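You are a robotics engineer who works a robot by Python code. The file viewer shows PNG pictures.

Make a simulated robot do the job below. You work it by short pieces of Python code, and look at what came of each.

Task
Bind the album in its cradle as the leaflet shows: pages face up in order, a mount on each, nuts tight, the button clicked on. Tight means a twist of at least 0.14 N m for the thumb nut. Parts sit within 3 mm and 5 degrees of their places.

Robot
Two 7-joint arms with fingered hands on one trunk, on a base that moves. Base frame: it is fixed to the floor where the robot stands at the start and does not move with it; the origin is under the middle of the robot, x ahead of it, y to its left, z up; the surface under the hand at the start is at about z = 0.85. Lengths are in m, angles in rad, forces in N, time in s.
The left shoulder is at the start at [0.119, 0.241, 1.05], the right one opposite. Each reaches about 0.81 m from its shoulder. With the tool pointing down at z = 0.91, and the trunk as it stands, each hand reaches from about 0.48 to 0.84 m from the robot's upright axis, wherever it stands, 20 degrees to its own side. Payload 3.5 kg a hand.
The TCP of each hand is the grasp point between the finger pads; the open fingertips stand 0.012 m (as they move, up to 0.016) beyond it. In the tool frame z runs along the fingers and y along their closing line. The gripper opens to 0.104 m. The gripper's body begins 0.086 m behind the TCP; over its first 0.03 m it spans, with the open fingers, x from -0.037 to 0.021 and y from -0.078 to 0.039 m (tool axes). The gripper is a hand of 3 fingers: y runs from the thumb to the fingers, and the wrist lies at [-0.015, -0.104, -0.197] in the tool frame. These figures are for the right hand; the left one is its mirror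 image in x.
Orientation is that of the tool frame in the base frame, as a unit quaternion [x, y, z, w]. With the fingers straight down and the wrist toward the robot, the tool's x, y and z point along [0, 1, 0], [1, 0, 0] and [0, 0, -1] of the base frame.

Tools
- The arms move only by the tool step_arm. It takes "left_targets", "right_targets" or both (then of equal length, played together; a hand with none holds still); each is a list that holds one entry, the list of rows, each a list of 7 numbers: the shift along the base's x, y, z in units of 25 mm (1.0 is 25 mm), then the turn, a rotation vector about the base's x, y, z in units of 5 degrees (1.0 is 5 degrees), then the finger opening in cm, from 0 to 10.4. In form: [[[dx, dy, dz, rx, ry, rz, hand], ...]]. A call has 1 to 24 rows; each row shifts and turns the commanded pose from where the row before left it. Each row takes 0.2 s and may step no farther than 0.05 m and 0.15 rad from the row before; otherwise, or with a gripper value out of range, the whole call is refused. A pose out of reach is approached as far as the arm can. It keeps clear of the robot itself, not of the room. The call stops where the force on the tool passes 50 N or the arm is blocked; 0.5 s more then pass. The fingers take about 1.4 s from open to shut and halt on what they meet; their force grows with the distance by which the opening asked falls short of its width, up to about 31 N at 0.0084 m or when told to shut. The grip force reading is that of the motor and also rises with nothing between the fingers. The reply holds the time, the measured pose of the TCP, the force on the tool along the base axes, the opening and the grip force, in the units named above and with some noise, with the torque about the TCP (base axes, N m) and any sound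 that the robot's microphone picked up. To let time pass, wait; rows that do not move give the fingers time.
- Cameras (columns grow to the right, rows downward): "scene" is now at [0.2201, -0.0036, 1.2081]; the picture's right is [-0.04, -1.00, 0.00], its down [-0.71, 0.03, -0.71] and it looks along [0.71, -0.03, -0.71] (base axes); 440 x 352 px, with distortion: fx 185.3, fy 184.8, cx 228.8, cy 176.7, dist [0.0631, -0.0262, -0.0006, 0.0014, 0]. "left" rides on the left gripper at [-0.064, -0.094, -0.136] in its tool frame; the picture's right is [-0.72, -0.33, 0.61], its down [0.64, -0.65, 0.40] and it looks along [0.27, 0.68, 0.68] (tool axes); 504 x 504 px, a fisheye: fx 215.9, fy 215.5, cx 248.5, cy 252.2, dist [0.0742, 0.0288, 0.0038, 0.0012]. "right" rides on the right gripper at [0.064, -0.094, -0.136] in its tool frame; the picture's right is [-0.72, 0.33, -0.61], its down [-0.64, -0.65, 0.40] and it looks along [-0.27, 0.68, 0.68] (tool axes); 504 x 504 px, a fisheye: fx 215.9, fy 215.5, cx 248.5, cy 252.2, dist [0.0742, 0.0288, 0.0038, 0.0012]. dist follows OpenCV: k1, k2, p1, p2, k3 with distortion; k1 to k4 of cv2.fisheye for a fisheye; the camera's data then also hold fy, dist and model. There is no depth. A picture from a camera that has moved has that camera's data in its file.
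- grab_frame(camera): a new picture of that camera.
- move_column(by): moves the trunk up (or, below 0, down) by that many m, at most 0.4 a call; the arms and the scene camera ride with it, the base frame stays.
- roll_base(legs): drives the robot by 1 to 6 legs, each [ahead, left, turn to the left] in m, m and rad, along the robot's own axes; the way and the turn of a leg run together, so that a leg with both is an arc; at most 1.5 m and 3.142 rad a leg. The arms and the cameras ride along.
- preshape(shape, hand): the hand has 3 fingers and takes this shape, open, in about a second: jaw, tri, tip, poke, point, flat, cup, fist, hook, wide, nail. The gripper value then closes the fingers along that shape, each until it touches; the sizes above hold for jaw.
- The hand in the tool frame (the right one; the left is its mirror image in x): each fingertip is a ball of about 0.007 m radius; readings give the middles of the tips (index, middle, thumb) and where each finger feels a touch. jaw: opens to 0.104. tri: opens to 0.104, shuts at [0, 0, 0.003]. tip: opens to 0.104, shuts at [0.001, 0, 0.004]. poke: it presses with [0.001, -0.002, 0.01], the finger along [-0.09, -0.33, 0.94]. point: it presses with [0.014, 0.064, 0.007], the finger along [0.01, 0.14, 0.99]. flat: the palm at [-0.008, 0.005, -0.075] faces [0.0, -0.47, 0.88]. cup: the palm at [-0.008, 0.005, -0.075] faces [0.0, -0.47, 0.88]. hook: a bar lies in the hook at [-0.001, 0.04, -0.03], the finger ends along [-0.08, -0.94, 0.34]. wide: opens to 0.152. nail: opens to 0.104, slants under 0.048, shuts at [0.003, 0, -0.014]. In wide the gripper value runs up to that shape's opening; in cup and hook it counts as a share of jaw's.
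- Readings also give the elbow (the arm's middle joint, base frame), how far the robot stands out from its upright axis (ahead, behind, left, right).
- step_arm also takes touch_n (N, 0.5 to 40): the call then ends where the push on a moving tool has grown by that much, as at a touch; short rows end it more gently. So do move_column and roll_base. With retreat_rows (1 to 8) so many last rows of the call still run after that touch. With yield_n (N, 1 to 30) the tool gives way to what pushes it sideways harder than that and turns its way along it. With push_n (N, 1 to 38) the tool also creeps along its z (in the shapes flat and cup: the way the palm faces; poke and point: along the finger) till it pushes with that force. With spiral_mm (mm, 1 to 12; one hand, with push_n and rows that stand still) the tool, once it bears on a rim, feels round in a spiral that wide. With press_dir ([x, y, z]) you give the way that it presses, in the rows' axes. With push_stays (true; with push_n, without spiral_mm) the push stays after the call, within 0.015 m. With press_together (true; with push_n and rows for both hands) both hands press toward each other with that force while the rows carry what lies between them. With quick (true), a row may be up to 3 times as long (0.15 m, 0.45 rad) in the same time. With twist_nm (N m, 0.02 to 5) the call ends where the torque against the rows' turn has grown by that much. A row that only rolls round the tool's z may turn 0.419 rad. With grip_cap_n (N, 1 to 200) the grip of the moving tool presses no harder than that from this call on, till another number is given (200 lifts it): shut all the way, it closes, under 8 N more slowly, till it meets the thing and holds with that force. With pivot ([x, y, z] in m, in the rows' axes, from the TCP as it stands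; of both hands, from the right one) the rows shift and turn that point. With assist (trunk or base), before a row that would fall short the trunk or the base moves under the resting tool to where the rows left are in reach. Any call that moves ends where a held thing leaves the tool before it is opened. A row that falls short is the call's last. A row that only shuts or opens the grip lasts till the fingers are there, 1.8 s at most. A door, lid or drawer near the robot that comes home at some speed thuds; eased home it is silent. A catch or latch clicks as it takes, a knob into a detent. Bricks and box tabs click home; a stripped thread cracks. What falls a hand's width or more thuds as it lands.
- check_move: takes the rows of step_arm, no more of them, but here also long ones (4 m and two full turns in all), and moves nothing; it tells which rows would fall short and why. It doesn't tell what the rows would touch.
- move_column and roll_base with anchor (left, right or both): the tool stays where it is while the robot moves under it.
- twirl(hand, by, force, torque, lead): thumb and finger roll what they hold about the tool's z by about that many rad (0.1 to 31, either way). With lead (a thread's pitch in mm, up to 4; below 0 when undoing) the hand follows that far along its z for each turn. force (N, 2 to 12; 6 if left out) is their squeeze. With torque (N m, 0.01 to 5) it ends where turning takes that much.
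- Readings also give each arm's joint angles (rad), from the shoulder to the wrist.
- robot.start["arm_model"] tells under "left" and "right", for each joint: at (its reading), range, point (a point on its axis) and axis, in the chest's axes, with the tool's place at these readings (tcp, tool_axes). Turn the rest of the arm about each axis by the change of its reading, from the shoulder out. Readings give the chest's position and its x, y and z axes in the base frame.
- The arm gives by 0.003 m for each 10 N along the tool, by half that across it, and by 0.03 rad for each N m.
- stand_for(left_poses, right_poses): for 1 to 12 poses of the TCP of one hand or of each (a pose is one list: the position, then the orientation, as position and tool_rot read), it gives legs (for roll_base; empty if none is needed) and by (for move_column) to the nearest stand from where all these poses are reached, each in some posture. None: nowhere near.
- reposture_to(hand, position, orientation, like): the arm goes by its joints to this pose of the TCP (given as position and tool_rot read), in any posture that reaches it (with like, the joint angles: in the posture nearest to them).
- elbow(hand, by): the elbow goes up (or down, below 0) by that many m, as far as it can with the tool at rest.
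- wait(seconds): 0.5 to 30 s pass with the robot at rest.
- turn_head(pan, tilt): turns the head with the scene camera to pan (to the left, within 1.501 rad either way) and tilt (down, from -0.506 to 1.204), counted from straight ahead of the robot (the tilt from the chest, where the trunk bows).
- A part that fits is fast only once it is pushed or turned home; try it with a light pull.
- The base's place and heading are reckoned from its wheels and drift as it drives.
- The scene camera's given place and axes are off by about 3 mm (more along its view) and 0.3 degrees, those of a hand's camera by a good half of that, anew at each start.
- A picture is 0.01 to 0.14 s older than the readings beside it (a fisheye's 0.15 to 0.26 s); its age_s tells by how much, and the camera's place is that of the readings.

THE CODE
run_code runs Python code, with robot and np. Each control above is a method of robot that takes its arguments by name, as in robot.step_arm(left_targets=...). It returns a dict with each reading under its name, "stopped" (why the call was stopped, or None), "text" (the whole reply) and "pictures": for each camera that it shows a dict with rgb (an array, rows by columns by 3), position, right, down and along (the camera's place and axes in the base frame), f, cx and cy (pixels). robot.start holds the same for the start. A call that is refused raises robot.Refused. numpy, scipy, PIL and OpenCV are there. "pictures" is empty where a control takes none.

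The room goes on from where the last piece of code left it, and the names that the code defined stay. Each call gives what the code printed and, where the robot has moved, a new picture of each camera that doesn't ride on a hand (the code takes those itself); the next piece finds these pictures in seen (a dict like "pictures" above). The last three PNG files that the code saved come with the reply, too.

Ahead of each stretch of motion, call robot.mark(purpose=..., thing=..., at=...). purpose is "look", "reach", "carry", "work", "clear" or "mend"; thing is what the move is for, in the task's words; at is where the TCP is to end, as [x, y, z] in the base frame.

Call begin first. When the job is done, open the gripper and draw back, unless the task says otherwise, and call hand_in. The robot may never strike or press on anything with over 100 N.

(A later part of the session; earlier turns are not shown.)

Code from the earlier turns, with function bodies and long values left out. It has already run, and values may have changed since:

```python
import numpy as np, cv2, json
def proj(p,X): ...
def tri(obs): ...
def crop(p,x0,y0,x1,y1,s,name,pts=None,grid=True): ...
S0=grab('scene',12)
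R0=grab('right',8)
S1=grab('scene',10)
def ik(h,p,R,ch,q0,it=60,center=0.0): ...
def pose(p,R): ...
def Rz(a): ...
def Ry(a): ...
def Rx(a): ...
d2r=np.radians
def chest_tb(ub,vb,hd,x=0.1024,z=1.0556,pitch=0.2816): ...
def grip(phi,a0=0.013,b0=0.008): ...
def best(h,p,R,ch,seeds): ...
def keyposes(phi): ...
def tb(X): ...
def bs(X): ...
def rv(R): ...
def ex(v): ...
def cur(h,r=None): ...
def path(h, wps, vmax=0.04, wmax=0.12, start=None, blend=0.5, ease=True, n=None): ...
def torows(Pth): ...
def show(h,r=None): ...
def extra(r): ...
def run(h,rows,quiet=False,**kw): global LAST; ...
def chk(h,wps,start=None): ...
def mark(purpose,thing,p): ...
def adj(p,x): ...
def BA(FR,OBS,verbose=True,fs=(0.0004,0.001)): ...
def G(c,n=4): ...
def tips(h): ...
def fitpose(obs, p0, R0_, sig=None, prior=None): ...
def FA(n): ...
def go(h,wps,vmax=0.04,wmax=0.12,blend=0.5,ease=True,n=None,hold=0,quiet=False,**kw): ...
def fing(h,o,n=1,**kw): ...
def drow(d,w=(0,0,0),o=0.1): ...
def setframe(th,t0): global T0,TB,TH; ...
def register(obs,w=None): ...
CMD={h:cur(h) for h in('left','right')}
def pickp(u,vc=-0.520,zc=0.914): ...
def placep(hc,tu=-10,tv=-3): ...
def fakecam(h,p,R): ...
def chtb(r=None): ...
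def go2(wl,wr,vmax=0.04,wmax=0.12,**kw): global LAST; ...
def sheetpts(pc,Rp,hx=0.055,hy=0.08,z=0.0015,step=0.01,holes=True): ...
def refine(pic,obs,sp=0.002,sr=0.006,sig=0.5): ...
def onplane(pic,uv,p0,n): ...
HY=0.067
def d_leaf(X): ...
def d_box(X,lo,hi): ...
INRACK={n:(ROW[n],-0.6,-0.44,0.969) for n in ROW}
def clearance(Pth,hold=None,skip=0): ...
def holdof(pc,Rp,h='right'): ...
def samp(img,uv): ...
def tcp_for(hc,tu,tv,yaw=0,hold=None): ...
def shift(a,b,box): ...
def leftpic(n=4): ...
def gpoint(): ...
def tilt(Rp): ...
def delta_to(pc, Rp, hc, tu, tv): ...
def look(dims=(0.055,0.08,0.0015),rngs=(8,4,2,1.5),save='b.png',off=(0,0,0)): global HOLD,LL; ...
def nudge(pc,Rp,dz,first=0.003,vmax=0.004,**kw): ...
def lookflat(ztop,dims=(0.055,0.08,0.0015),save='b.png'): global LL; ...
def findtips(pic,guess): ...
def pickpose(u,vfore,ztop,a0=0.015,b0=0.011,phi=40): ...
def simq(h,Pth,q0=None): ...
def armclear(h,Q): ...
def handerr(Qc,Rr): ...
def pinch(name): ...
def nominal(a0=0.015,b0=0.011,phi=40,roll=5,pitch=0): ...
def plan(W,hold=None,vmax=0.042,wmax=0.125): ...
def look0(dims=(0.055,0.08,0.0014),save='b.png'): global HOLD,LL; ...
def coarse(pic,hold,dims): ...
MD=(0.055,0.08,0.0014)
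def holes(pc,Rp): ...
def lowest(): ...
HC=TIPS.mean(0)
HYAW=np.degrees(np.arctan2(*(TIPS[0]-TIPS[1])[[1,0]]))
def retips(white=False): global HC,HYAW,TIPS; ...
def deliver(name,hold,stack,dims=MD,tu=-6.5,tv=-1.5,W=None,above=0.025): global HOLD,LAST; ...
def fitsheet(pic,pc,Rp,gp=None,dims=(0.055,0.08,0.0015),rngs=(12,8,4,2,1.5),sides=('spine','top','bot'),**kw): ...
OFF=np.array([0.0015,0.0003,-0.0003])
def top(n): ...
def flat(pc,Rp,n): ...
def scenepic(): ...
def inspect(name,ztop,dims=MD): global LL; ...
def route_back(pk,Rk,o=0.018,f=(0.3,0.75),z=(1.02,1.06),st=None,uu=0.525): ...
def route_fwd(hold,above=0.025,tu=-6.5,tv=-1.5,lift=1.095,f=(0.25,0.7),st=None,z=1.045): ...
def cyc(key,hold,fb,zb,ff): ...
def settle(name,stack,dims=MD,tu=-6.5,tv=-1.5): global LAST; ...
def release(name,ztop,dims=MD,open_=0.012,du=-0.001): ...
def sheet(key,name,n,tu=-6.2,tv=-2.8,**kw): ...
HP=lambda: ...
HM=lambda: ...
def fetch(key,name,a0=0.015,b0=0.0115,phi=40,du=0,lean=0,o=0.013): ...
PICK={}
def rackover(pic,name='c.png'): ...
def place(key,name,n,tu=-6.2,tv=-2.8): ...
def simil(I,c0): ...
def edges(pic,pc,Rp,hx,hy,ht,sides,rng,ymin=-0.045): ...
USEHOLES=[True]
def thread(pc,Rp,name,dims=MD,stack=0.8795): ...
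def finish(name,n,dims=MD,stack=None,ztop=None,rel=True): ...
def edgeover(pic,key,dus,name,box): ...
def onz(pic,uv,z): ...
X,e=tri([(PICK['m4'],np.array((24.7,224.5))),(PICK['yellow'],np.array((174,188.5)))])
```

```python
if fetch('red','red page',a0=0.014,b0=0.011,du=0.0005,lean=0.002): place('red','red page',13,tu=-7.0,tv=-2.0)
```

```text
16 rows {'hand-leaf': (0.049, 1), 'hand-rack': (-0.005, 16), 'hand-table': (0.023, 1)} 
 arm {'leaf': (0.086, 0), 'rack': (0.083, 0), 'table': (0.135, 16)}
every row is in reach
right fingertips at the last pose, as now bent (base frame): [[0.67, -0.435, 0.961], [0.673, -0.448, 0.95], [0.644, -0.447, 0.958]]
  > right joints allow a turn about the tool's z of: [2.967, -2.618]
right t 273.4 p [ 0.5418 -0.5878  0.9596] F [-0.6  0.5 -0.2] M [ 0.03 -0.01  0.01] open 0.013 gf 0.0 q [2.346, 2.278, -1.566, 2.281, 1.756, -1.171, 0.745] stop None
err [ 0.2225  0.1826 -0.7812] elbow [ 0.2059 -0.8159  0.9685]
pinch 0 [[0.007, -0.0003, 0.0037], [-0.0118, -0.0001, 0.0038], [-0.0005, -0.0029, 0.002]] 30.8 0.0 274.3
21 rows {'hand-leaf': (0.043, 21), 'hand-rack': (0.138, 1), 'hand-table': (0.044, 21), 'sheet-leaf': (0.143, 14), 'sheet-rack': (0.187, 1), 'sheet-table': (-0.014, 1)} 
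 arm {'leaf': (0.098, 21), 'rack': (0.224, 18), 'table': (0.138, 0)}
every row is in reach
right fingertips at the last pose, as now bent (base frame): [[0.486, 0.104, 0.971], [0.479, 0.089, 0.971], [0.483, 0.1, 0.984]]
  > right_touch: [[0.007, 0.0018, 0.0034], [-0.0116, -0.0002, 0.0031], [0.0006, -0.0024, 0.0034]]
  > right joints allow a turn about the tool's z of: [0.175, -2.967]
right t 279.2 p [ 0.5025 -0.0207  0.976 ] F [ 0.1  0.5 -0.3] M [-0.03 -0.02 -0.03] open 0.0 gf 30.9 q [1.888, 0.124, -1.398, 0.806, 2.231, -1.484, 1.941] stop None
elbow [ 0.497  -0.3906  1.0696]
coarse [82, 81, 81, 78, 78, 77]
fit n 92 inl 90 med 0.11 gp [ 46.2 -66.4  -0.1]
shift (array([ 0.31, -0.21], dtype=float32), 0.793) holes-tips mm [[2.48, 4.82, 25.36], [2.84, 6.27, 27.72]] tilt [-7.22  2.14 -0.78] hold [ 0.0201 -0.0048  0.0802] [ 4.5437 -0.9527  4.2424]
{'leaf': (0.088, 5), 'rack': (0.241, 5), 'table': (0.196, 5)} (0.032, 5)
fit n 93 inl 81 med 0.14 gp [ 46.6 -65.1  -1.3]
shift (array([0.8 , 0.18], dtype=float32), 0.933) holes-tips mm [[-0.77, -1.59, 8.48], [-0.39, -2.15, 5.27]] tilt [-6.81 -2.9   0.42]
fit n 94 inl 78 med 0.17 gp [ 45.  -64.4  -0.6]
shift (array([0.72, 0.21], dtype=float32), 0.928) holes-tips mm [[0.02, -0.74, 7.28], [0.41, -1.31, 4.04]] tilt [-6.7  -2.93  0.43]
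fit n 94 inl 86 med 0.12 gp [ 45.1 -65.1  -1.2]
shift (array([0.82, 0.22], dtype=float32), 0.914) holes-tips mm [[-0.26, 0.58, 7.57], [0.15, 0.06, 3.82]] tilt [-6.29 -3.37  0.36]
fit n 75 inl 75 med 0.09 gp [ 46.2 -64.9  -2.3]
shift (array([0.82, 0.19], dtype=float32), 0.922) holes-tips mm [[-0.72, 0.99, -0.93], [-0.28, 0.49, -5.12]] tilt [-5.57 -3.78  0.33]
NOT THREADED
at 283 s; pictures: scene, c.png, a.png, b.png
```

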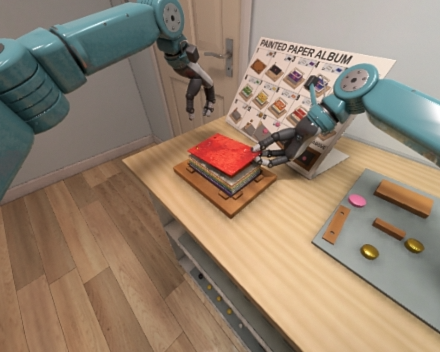

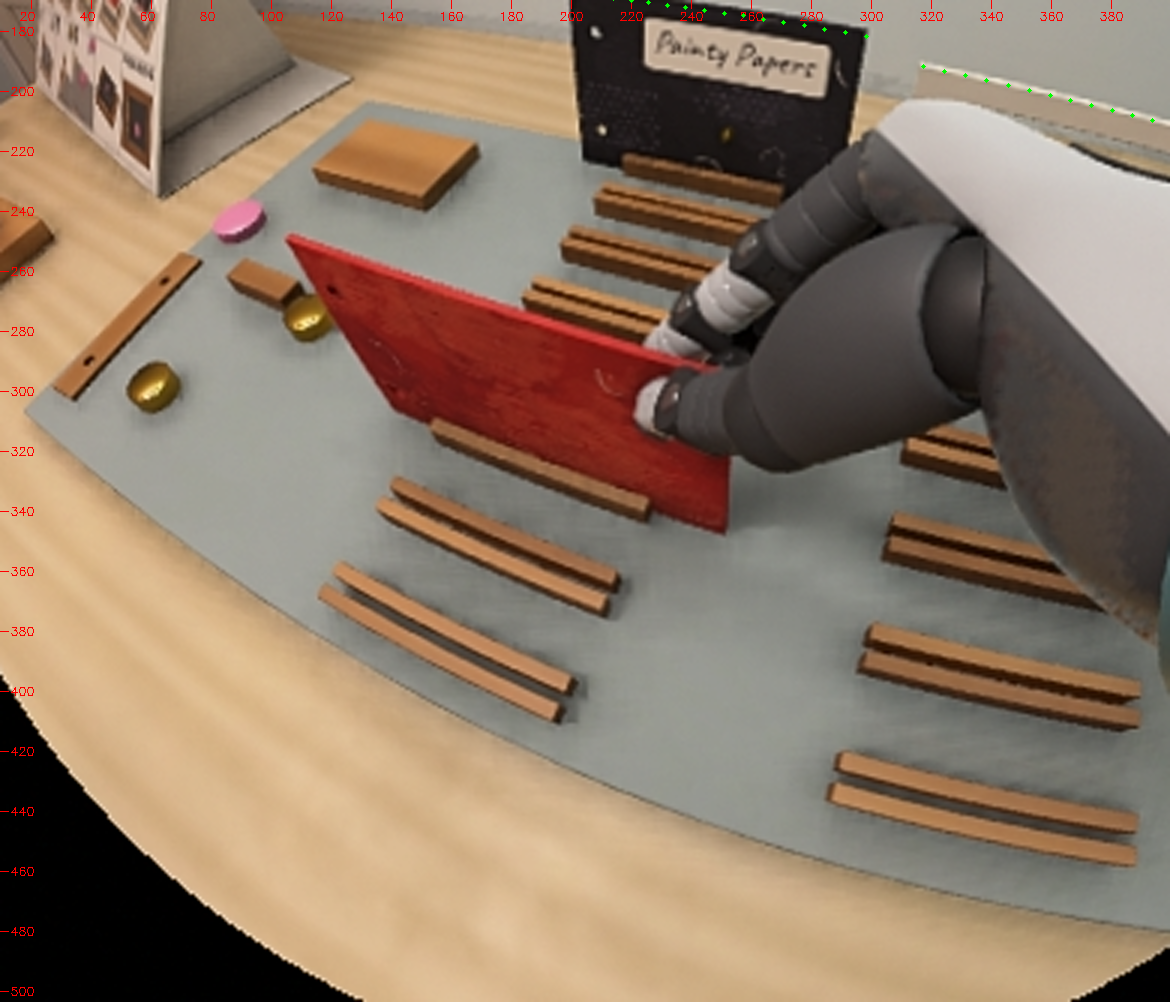

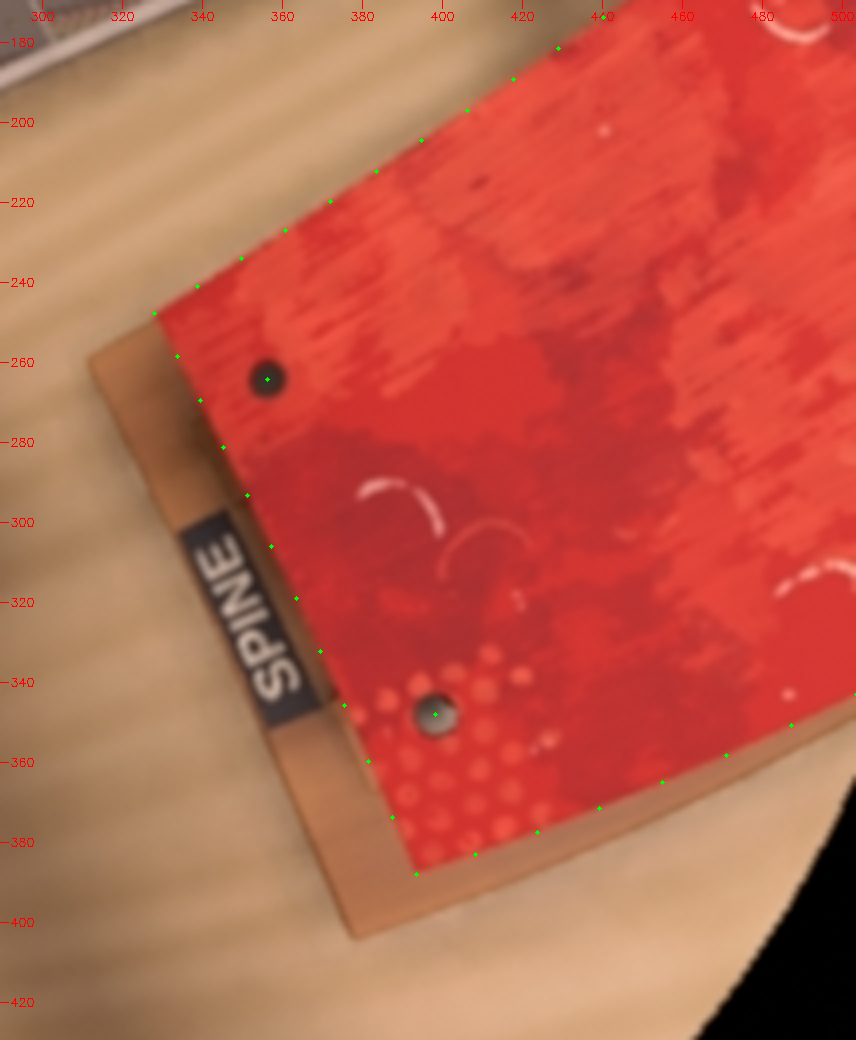

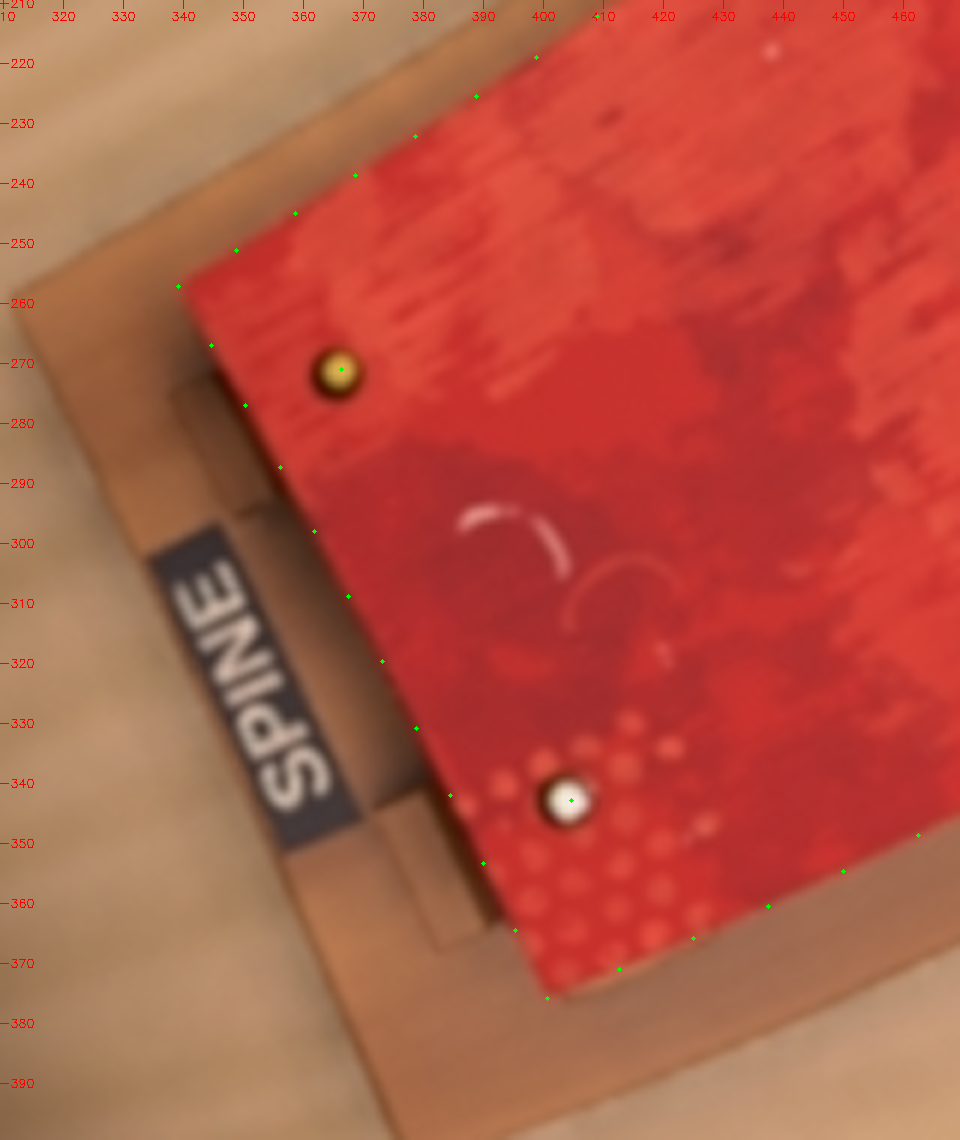

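```python
def thread(pc,Rp,name,dims=MD,stack=0.8795):
    mark('work',name,CMD['right'][0]-[0,0,0.018])
    for k in range(5):
        h=holes(pc,Rp); e=np.linalg.norm(h[:,:2],axis=1).max(); gap=h[:,2].min()-dims[2]
        if e<0.0011 and gap<0.0055: break
        if k==4 or gap<-0.003: break
        dz=float(np.clip(gap-0.0025,-0.001,0.006))
        hm=pc+Rp@[0,HY,0]; d=(HC-hm)*0.8; d[2]=-dz; dy=d2r(HYAW-tilt(Rp)[2])*0.7; p,R=CMD['right']; Rr=Rz(dy)
        go('right',[(hm+Rr@(p-hm)+d,Rr@R,0)],n=1,ease=False,quiet=True); pc,Rp=look(dims,rngs=(4,2,1.5))
    h=holes(pc,Rp)
    if np.linalg.norm(h[:,:2],axis=1).max()>0.0014: print('NOT ALIGNED'); return False
    dz=h[:,2].mean()+0.0065; d=-h[:,:2].mean(0)*0.6; p,R=CMD['right']
    go('right',[(p+[d[0],d[1],-0.002],R,0),(p+[d[0],d[1],-dz],R,0)],vmax=0.004,blend=0.2,quiet=True)
    USEHOLES[0]=False; pc,Rp=look(dims); h=holes(pc,Rp); ok=(h[:,2]<-0.0006).all() and (np.abs(h[:,:2])<0.0016).all()
    if not ok: USEHOLES[0]=True; print('NOT THREADED'); return False
    lo=lowest(); room=min(lo[3:].min()-0.8845,lo[:2].min()-stack-0.013,0.9342+h[:,2].min()-stack-0.005); print('room',room)
    if room>0.002:
        d=-h[:,:2].mean(0)*0.5
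        go('right',[(CMD['right'][0]+[d[0],d[1],-room],None,0)],vmax=0.006,quiet=True); pc,Rp=look(dims); h=holes(pc,Rp)
    USEHOLES[0]=True; show('right')
    if not (h[:,2]<-0.003).all(): print('SHALLOW'); return False
    return True
finish('red page',13)
```

```text
fit n 75 inl 74 med 0.09 gp [ 46.1 -64.9  -2.1]
shift (array([0.82, 0.19], dtype=float32), 0.923) holes-tips mm [[-0.66, 0.97, -1.13], [-0.23, 0.48, -5.06]] tilt [-5.6  -3.53  0.35]
room 0.0019581917330593456 [0.9275 0.9275 0.9434 0.9013 0.9012]
fit n 76 inl 75 med 0.09 gp [ 46.4 -66.   -2.4]
shift (array([0.78, 0.17], dtype=float32), 0.926) holes-tips mm [[-0.6, 0.76, -2.78], [-0.17, 0.38, -6.76]] tilt [-5.2  -3.58  0.27]
right t 283.1 p [ 0.5022 -0.0246  0.9424] F [-0.1 -0.1 -0.7] M [-0.01 -0.03  0.01] open 0.0 gf 30.5 q [1.847, 0.154, -1.417, 0.887, 2.164, -1.426, 1.902] stop None
NOT DOWN
at 283 s; pictures: scene, b.png
```

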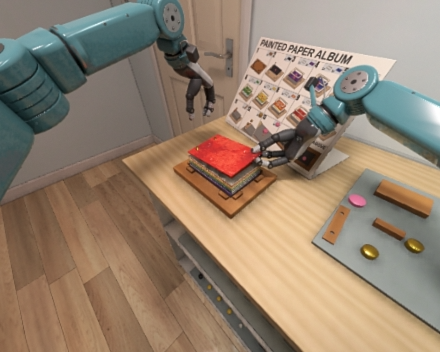

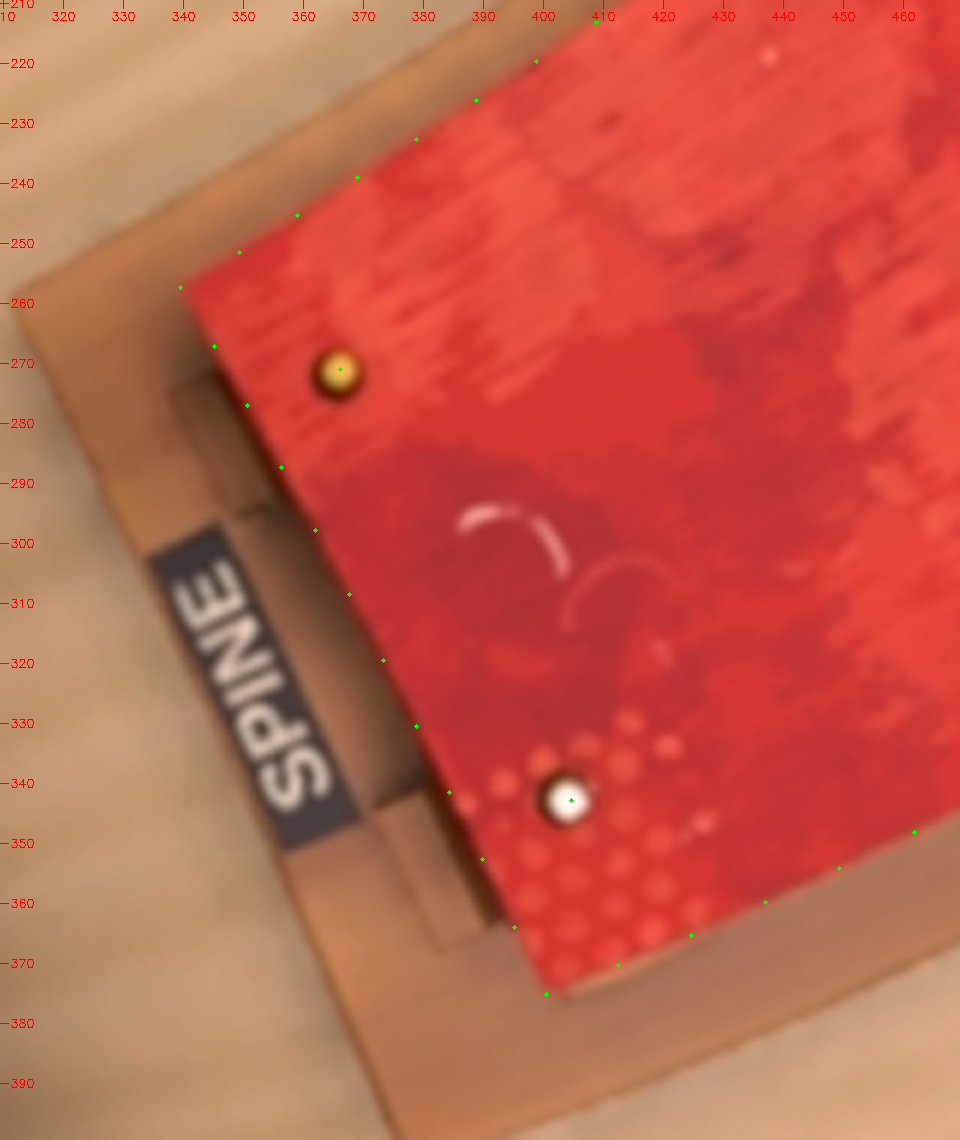

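```python
def dip(name,depth,tu,tv,dims=MD):
    USEHOLES[0]=False; pc,Rp=look(dims)
    p1,R1=delta_to(pc,Rp,HC+[0,0,-depth],tu,tv)
    print('move',(p1-CMD['right'][0])*1000,np.degrees(rv(R1@CMD['right'][1].T)))
    mark('work',name,p1)
    go('right',[(p1,R1,0)],vmax=0.005,wmax=0.025,quiet=True); pc,Rp=look(dims); h=holes(pc,Rp); USEHOLES[0]=True; show('right'); print(lowest())
    return (h[:,2]<-0.004).all() and (np.abs(h[:,:2])<0.002).all()
if dip('red page',0.0105,-7.8,-2.5): release('red page',top(13))
```

```text
fit n 76 inl 76 med 0.09 gp [ 46.2 -66.1  -2.1]
shift (array([0.77, 0.17], dtype=float32), 0.926) holes-tips mm [[-0.55, 0.77, -2.94], [-0.14, 0.36, -6.61]] tilt [-5.2  -3.3   0.32]
move [ 0.3078 -0.4443 -0.121 ] [-2.8376  0.8251  0.1406]
fit n 76 inl 76 med 0.12 gp [ 46.5 -65.5  -1.1]
shift (array([0.77, 0.17], dtype=float32), 0.941) holes-tips mm [[0.3, -0.12, -8.33], [0.66, -0.26, -11.2]] tilt [-7.11 -2.59  0.07]
right t 284.3 p [ 0.5026 -0.0244  0.9422] F [-0.3  0.4 -0.7] M [-0.   -0.02  0.  ] open 0.0 gf 31.2 q [1.862, 0.115, -1.428, 0.817, 2.168, -1.482, 1.909] stop None
[0.9243 0.925  0.9404 0.8989 0.8998]
  > right joints allow a turn about the tool's z of: [0.349, -2.967]
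right t 287.2 p [ 0.5011 -0.06    0.9444] F [ 0.2 -0.1 -0.9] M [-0.04  0.01  0.01] open 0.0148 gf 0.0 q [1.869, 0.278, -1.456, 1.056, 2.201, -1.429, 1.97] stop None
tips moved mm [[-0.18, 0.2], [-0.0, 0.17]] span 64.12
at 287 s; pictures: scene, b.png, a.png
```

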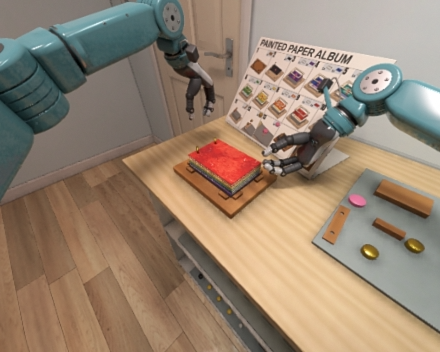

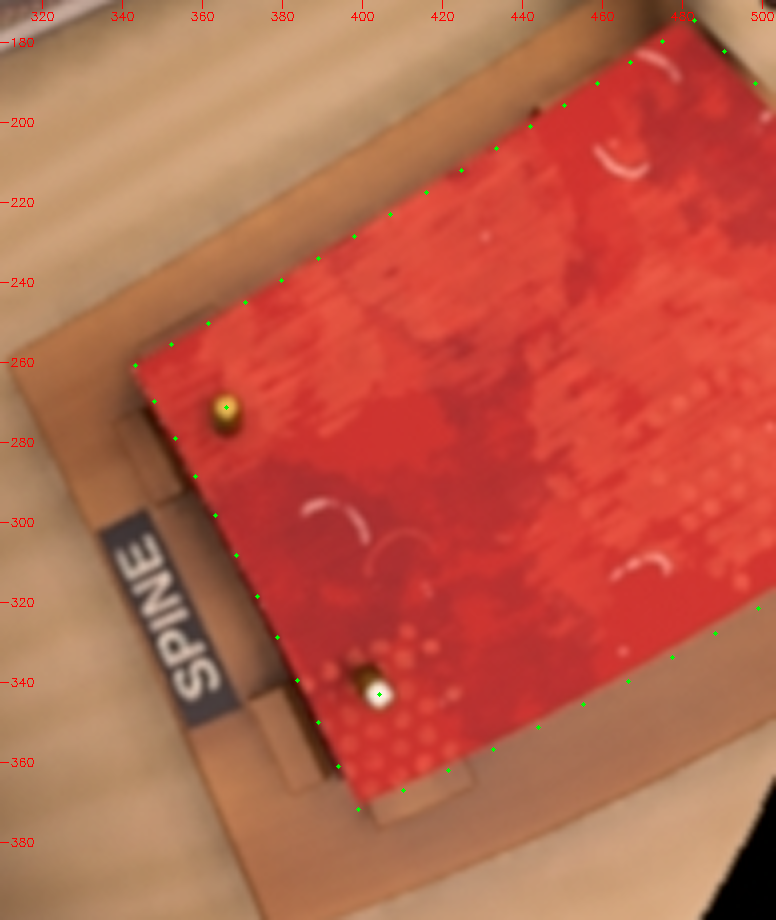

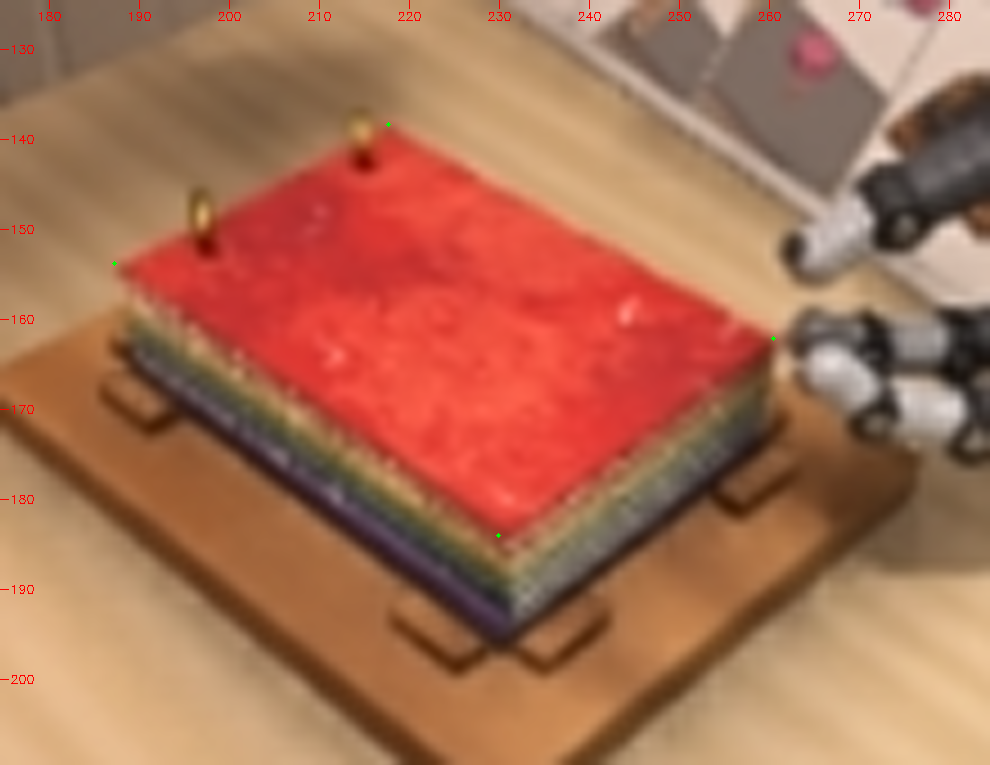

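```python
for z in (0.852,0.88,0.91): print(z,onz(PICK['m5'],(292,342),z),onz(PICK['m5'],(362,360),z))
u,vf,_,zt=INRACK['m6']
for phi in (40,45,50):
    pk,Rk=pickpose(u,vf,zt,0.015,0.0115,phi); pk=pk+OFF
    W=route_back(pk,Rk,0.016); W[-1]=(pk+[0,0.004,0.055],Rk,0.014)
    print('phi',phi); plan(W+[(pk,Rk,0.013)],None,0.046,0.135)
crop(PICK['m4'],250,280,504,504,4,'a.png')
```

```text
0.852 [ 0.7099 -0.8342  0.852 ] [ 0.7094 -0.9243  0.852 ]
0.88 [ 0.6971 -0.832   0.88  ] [ 0.6966 -0.9121  0.88  ]
0.91 [ 0.6833 -0.8298  0.91  ] [ 0.6829 -0.8991  0.91  ]
phi 40
20 rows {'hand-leaf': (0.056, 1), 'hand-rack': (-0.004, 20), 'hand-table': (0.027, 1)} 
 arm {'leaf': (0.098, 0), 'rack': (0.208, 20), 'table': (0.2, 20)}
every row is in reach
right fingertips at the last pose, as now bent (base frame): [[0.897, -0.576, 0.961], [0.9, -0.588, 0.95], [0.87, -0.587, 0.958]]
phi 45
20 rows {'hand-leaf': (0.056, 1), 'hand-rack': (-0.004, 20), 'hand-table': (0.027, 1)} 
 arm {'leaf': (0.098, 0), 'rack': (0.208, 20), 'table': (0.2, 20)}
every row is in reach
right fingertips at the last pose, as now bent (base frame): [[0.898, -0.576, 0.961], [0.9, -0.588, 0.949], [0.87, -0.587, 0.958]]
phi 50
20 rows {'hand-leaf': (0.056, 1), 'hand-rack': (-0.004, 20), 'hand-table': (0.027, 1)} 
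 arm {'leaf': (0.098, 0), 'rack': (0.208, 20), 'table': (0.2, 15)}
every row is in reach
right fingertips at the last pose, as now bent (base frame): [[0.898, -0.576, 0.962], [0.9, -0.587, 0.949], [0.87, -0.587, 0.958]]
at 287 s; pictures: scene, a.png
```

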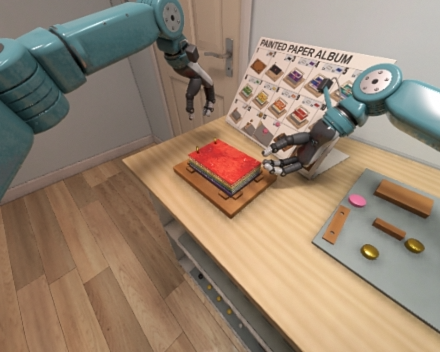

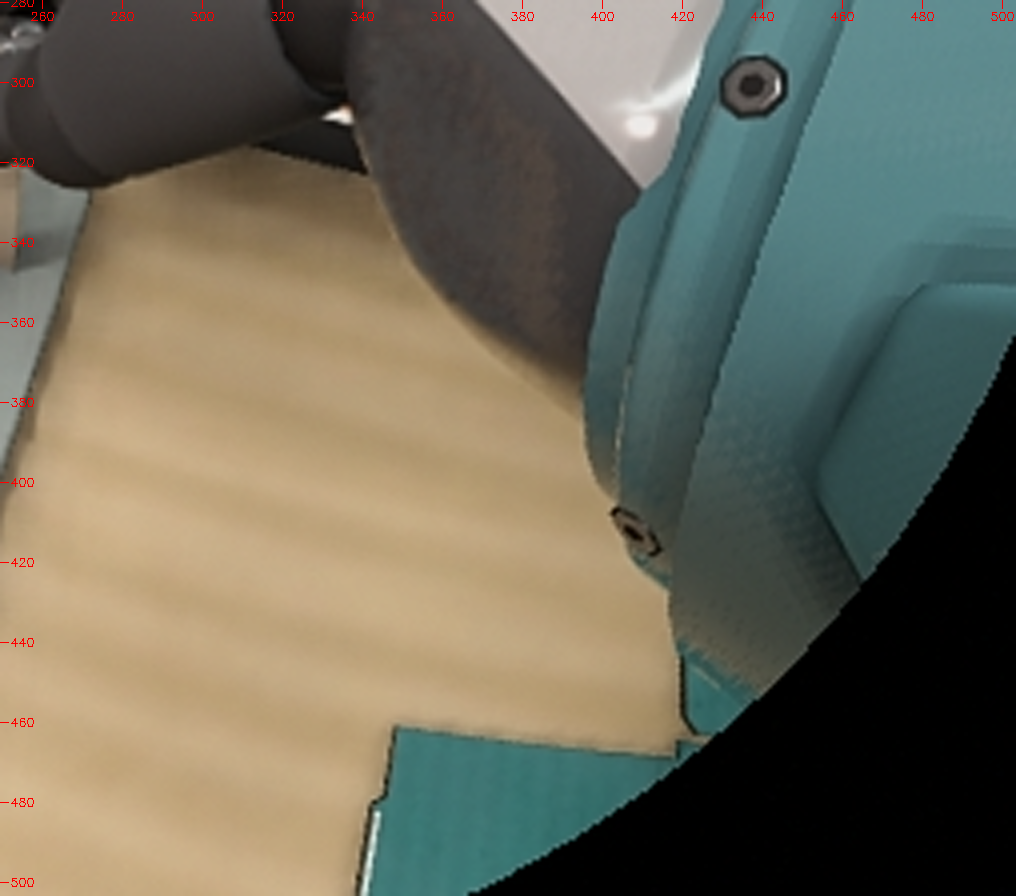

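```python
crop(PICK['m5'],270,280,390,380,8,'a.png')
names=[k for k,v in globals().items() if isinstance(v,dict) and 'rgb' in v]
print(names)
for k in names:
    p=globals()[k]
    try:
        X=bs(np.array([[0.74,-0.88,0.88]])); uv=proj(p,X)[0]; d=(X[0]-p['position'])@p['along']
        print(k,p['rgb'].shape,np.round(tb(p['position']),2),np.round(uv),round(d,2))
    except Exception as e: print(k,e)
print(list(PICK))
for k,p in PICK.items():
    X=bs(np.array([[0.74,-0.88,0.88]])); print(k,np.round(proj(p,X)[0]))
```

```text
['S0', 'L0', 'R0', 'S1', 'R1', 'L1', 'S2', 'R2', 'R3', 'R4', 'R2raw', 'S3', 'R5', 'R6', 'S6', 'L6', 'pc_', 'R7', 'R8', 'R9', 'S9', 'L9', 'S10', 'R10', 'L10', 'R11', 'L11', 'R12', 'R13', 'R14', 'R15', 'S15', 'R16', 'L16', 'LQ', 'LL', 'S17', 'R18', 'Qc', 'R19', 'R20', 'R21', 'SREF', 'SQ', 'Q14']
S0 (352, 440, 3) [ 0.22 -0.06  1.21] [396. 104.] 0.75
L0 (504, 504, 3) [ 0.4  -0.09  1.32] [434.  68.] 0.46
R0 (504, 504, 3) [ 0.31 -0.36  1.32] [303. 275.] 0.78
S1 (352, 440, 3) [ 0.2  -0.11  1.24] [232. 160.] 1.01
R1 (504, 504, 3) [ 0.6  -0.25  1.09] [398. 410.] 0.41
L1 (504, 504, 3) [0.39 0.21 1.29] [581.   3.] 0.16
S2 (352, 440, 3) [ 0.2  -0.11  1.24] [232. 160.] 1.01
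R2 (504, 504, 3) [ 0.6  -0.25  1.01] [430. 409.] 0.35
R3 (504, 504, 3) [ 0.6  -0.25  1.01] [429. 409.] 0.36
R4 (504, 504, 3) [ 0.6  -0.25  1.03] [419. 409.] 0.37
R2raw (504, 504, 3) [ 0.6  -0.25  1.01] [430. 409.] 0.35
S3 (352, 440, 3) [ 0.2  -0.11  1.24] [232. 160.] 1.0
R5 (504, 504, 3) [ 0.6  -0.25  1.03] [419. 409.] 0.37
R6 (504, 504, 3) [0.37 0.08 1.05] [433. 365.] 0.63
S6 (352, 440, 3) [ 0.23 -0.03  1.21] [520. 152.] 0.56
L6 (504, 504, 3) [0.39 0.21 1.29] [581.   2.] 0.16
pc_ (504, 504, 3) [0.39 0.21 1.29] [580.   3.] 0.16
R7 (504, 504, 3) [0.38 0.07 1.01] [441. 373.] 0.59
R8 (504, 504, 3) [0.36 0.16 1.03] [447. 394.] 0.59
R9 (504, 504, 3) [ 0.36 -0.04  1.17] [393. 358.] 0.68
S9 (352, 440, 3) [ 0.23 -0.03  1.21] [520. 152.] 0.56
L9 (504, 504, 3) [0.39 0.21 1.29] [580.   3.] 0.16
S10 (352, 440, 3) [ 0.19 -0.24  1.21] [-10902.  -3585.] 0.18
R10 (504, 504, 3) [ 0.3  -0.16  1.17] [387. 526.] 0.32
L10 (504, 504, 3) [0.15 0.05 1.29] [845.  60.] -0.19
R11 (504, 504, 3) [ 0.57 -0.62  1.15] [442. 346.] 0.25
L11 (504, 504, 3) [0.45 0.12 1.12] [647. -72.] -0.03
R12 (504, 504, 3) [ 0.57 -0.63  1.1 ] [465. 331.] 0.22
R13 (504, 504, 3) [ 0.57 -0.62  1.1 ] [468. 331.] 0.21
R14 (504, 504, 3) [ 0.57 -0.62  1.12] [456. 338.] 0.23
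R15 (504, 504, 3) [ 0.65 -0.31  1.19] [638. 231.] 0.12
S15 (352, 440, 3) [ 0.19 -0.24  1.21] [-12100.  -3969.] 0.18
R16 (504, 504, 3) [ 0.62 -0.07  1.1 ] [785. 229.] -0.05
L16 (504, 504, 3) [0.45 0.12 1.12] [646. -72.] -0.03
LQ (504, 504, 3) [0.45 0.12 1.12] [645. -72.] -0.03
LL (504, 504, 3) [0.45 0.12 1.12] [646. -71.] -0.03
S17 (352, 440, 3) [ 0.19 -0.24  1.21] [-11170.  -3670.] 0.18
R18 (504, 504, 3) [ 0.37 -0.8   1.16] [340. 242.] 0.43
Qc (504, 504, 3) [ 0.37 -0.81  1.16] [340. 240.] 0.43
R19 (504, 504, 3) [ 0.37 -0.81  1.11] [343. 220.] 0.39
R20 (504, 504, 3) [ 0.37 -0.81  1.13] [339. 230.] 0.41
R21 (504, 504, 3) [ 0.64 -0.06  1.08] [803. 228.] -0.07
SREF (352, 440, 3) [ 0.19 -0.24  1.21] [-10478.  -3446.] 0.18
SQ (352, 440, 3) [ 0.19 -0.24  1.21] [-10949.  -3607.] 0.18
Q14 (504, 504, 3) [ 0.57 -0.62  1.12] [457. 336.] 0.23
['green', 'm3', 'yellow', 'm4', 'orange', 'm5', 'red']
green [472. 357.]
m3 [342. 268.]
yellow [437. 255.]
m4 [341. 292.]
orange [456. 308.]
m5 [338. 320.]
red [443. 270.]
at 287 s; pictures: a.png
```

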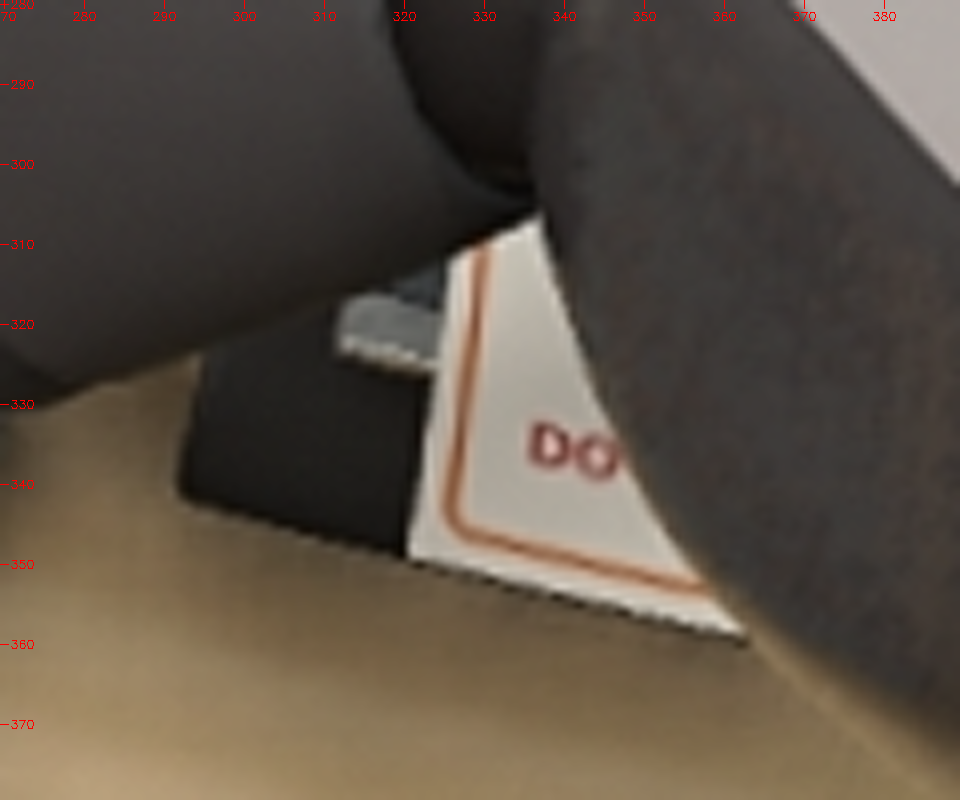

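```python
X=np.array([[u,v,z] for u,v in [(0.71,-0.834)] for z in np.arange(0.852,1.0,0.02)])
crop(S1,190,120,290,200,10,'a.png',proj(S1,bs(X)))
crop(S0,350,60,440,140,10,'b.png',proj(S0,bs(X)))
crop(R0,250,220,360,320,8,'c.png',proj(R0,bs(X)))
```

```text
at 287 s; pictures: a.png, b.png, c.png
```

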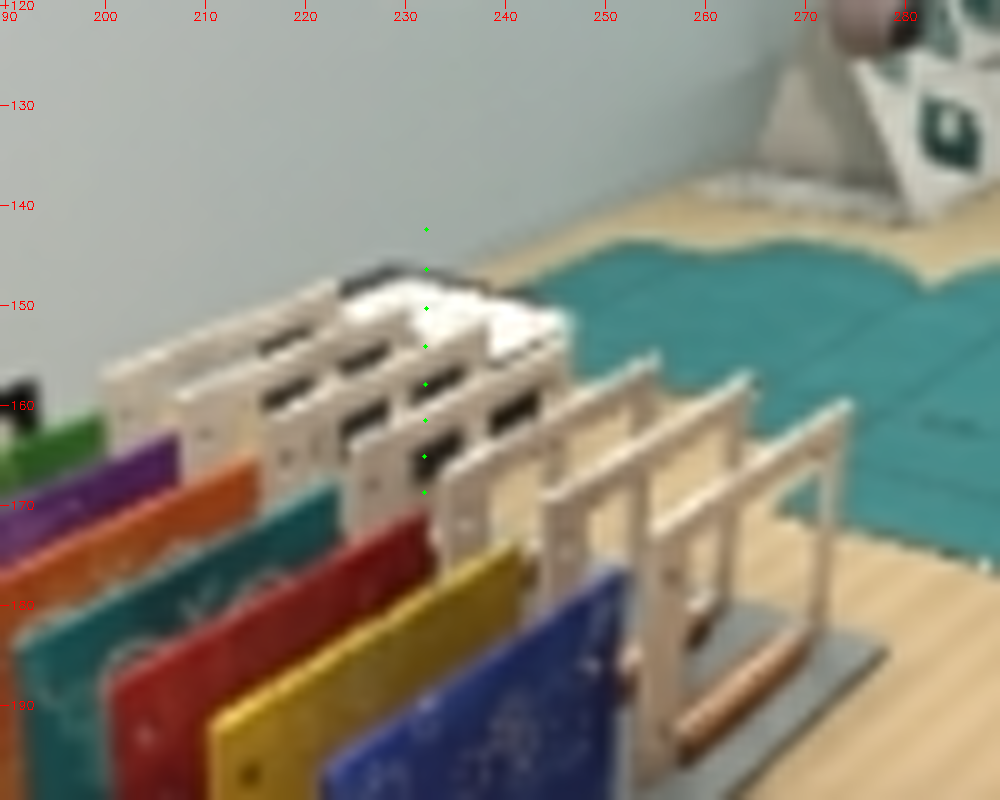

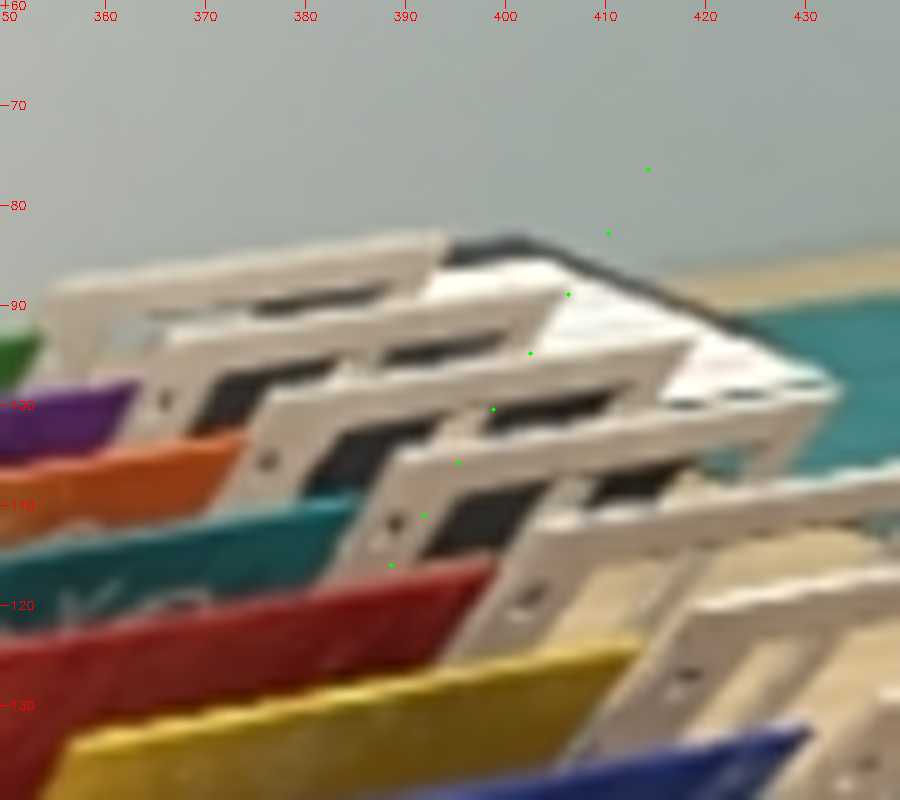

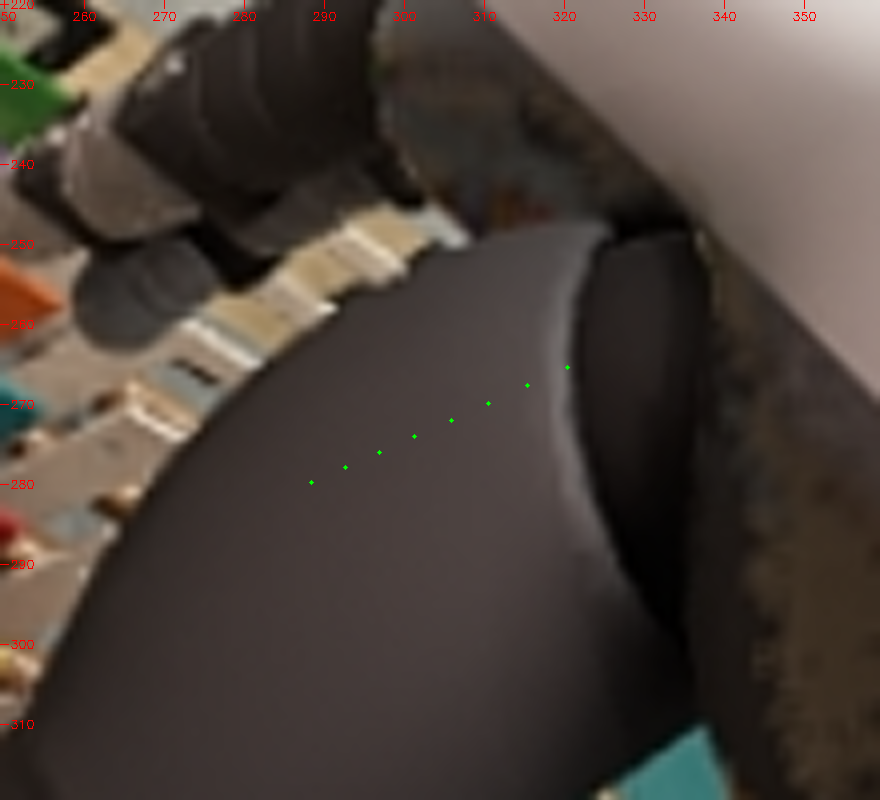

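```python
if fetch('m6','mount'):
    rackover(PICK['m6']); p,R=CMD['right']; tu,tv=-7.8,-2.0
    W=route_fwd(HM(),0.025,tu,tv)
    W=[([p[0]-0.001,p[1]+0.001,p[2]+0.035],R,0),([p[0]-0.045,p[1]+0.02,1.085],R,0),([0.61,-0.53,1.09],W[1][1],0)]+W[2:]
    if deliver('mount',HM(),top(13),tu=tu,tv=tv,W=W): release('mount',top(14))
```

```text
20 rows {'hand-leaf': (0.056, 1), 'hand-rack': (-0.004, 20), 'hand-table': (0.027, 1)} 
 arm {'leaf': (0.098, 0), 'rack': (0.208, 20), 'table': (0.2, 20)}
every row is in reach
right fingertips at the last pose, as now bent (base frame): [[0.897, -0.576, 0.961], [0.9, -0.588, 0.95], [0.87, -0.587, 0.958]]
  > right joints allow a turn about the tool's z of: [1.396, -0.175]
right t 292.2 p [ 0.7299 -0.7776  0.9591] F [0.6 0.3 0.2] M [-0.01 -0.02 -0.03] open 0.0128 gf 0.0 q [1.855, 1.604, -1.304, 0.735, 2.183, -1.328, -0.187] stop None
err [-0.8346 -0.628  -0.7812] elbow [ 0.3855 -0.7843  1.0564]
pinch 0 [[0.0055, 0.0011, 0.0042], [-0.0111, 0.001, 0.0035], [0.0006, -0.0019, 0.0022]] 30.8 0.0012 293.3
24 rows {'hand-leaf': (0.053, 24), 'hand-rack': (0.129, 9), 'hand-table': (0.049, 24), 'sheet-leaf': (0.135, 16), 'sheet-rack': (0.032, 1), 'sheet-table': (-0.012, 1)} 
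 arm {'leaf': (0.109, 24), 'rack': (0.223, 20), 'table': (0.2, 0)}
every row is in reach
right fingertips at the last pose, as now bent (base frame): [[0.488, 0.102, 0.974], [0.48, 0.087, 0.974], [0.484, 0.098, 0.986]]
  > right_touch: [[0.0053, 0.0007, 0.0033], [-0.0138, 0.0004, 0.0023], [-0.0008, -0.0021, 0.0009]]
  > right joints allow a turn about the tool's z of: [0.175, -2.967]
right t 298.5 p [ 0.5012 -0.0208  0.9789] F [0.1 0.9 0. ] M [-0.01 -0.02  0.  ] open 0.0002 gf 31.2 q [1.859, 0.066, -1.232, 0.749, 2.04, -1.602, 1.977] stop None
elbow [ 0.4917 -0.3749  1.0591]
coarse [145, 144, 142, 142, 142, 142]
fit n 91 inl 83 med 0.07 gp [ 45.7 -63.   -0.7]
shift (array([0.89, 0.05], dtype=float32), 0.915) holes-tips mm [[-1.95, -0.35, 21.77], [-1.74, -1.57, 18.75]] tilt [-10.01  -2.75   0.89] hold [ 0.0166 -0.0031  0.078 ] [ 2.255 -1.783  1.996]
{'leaf': (0.082, 5), 'rack': (0.242, 5), 'table': (0.176, 5)} (0.027, 5)
fit n 95 inl 86 med 0.08 gp [ 44.8 -65.1  -0.9]
shift (array([ 0.35, -0.52], dtype=float32), 0.758) holes-tips mm [[2.64, 3.09, 18.53], [2.98, 4.33, 13.29]] tilt [-1.94 -4.69 -0.99]
HOVER?
at 300 s; pictures: scene, c.png, a.png, b.png
```

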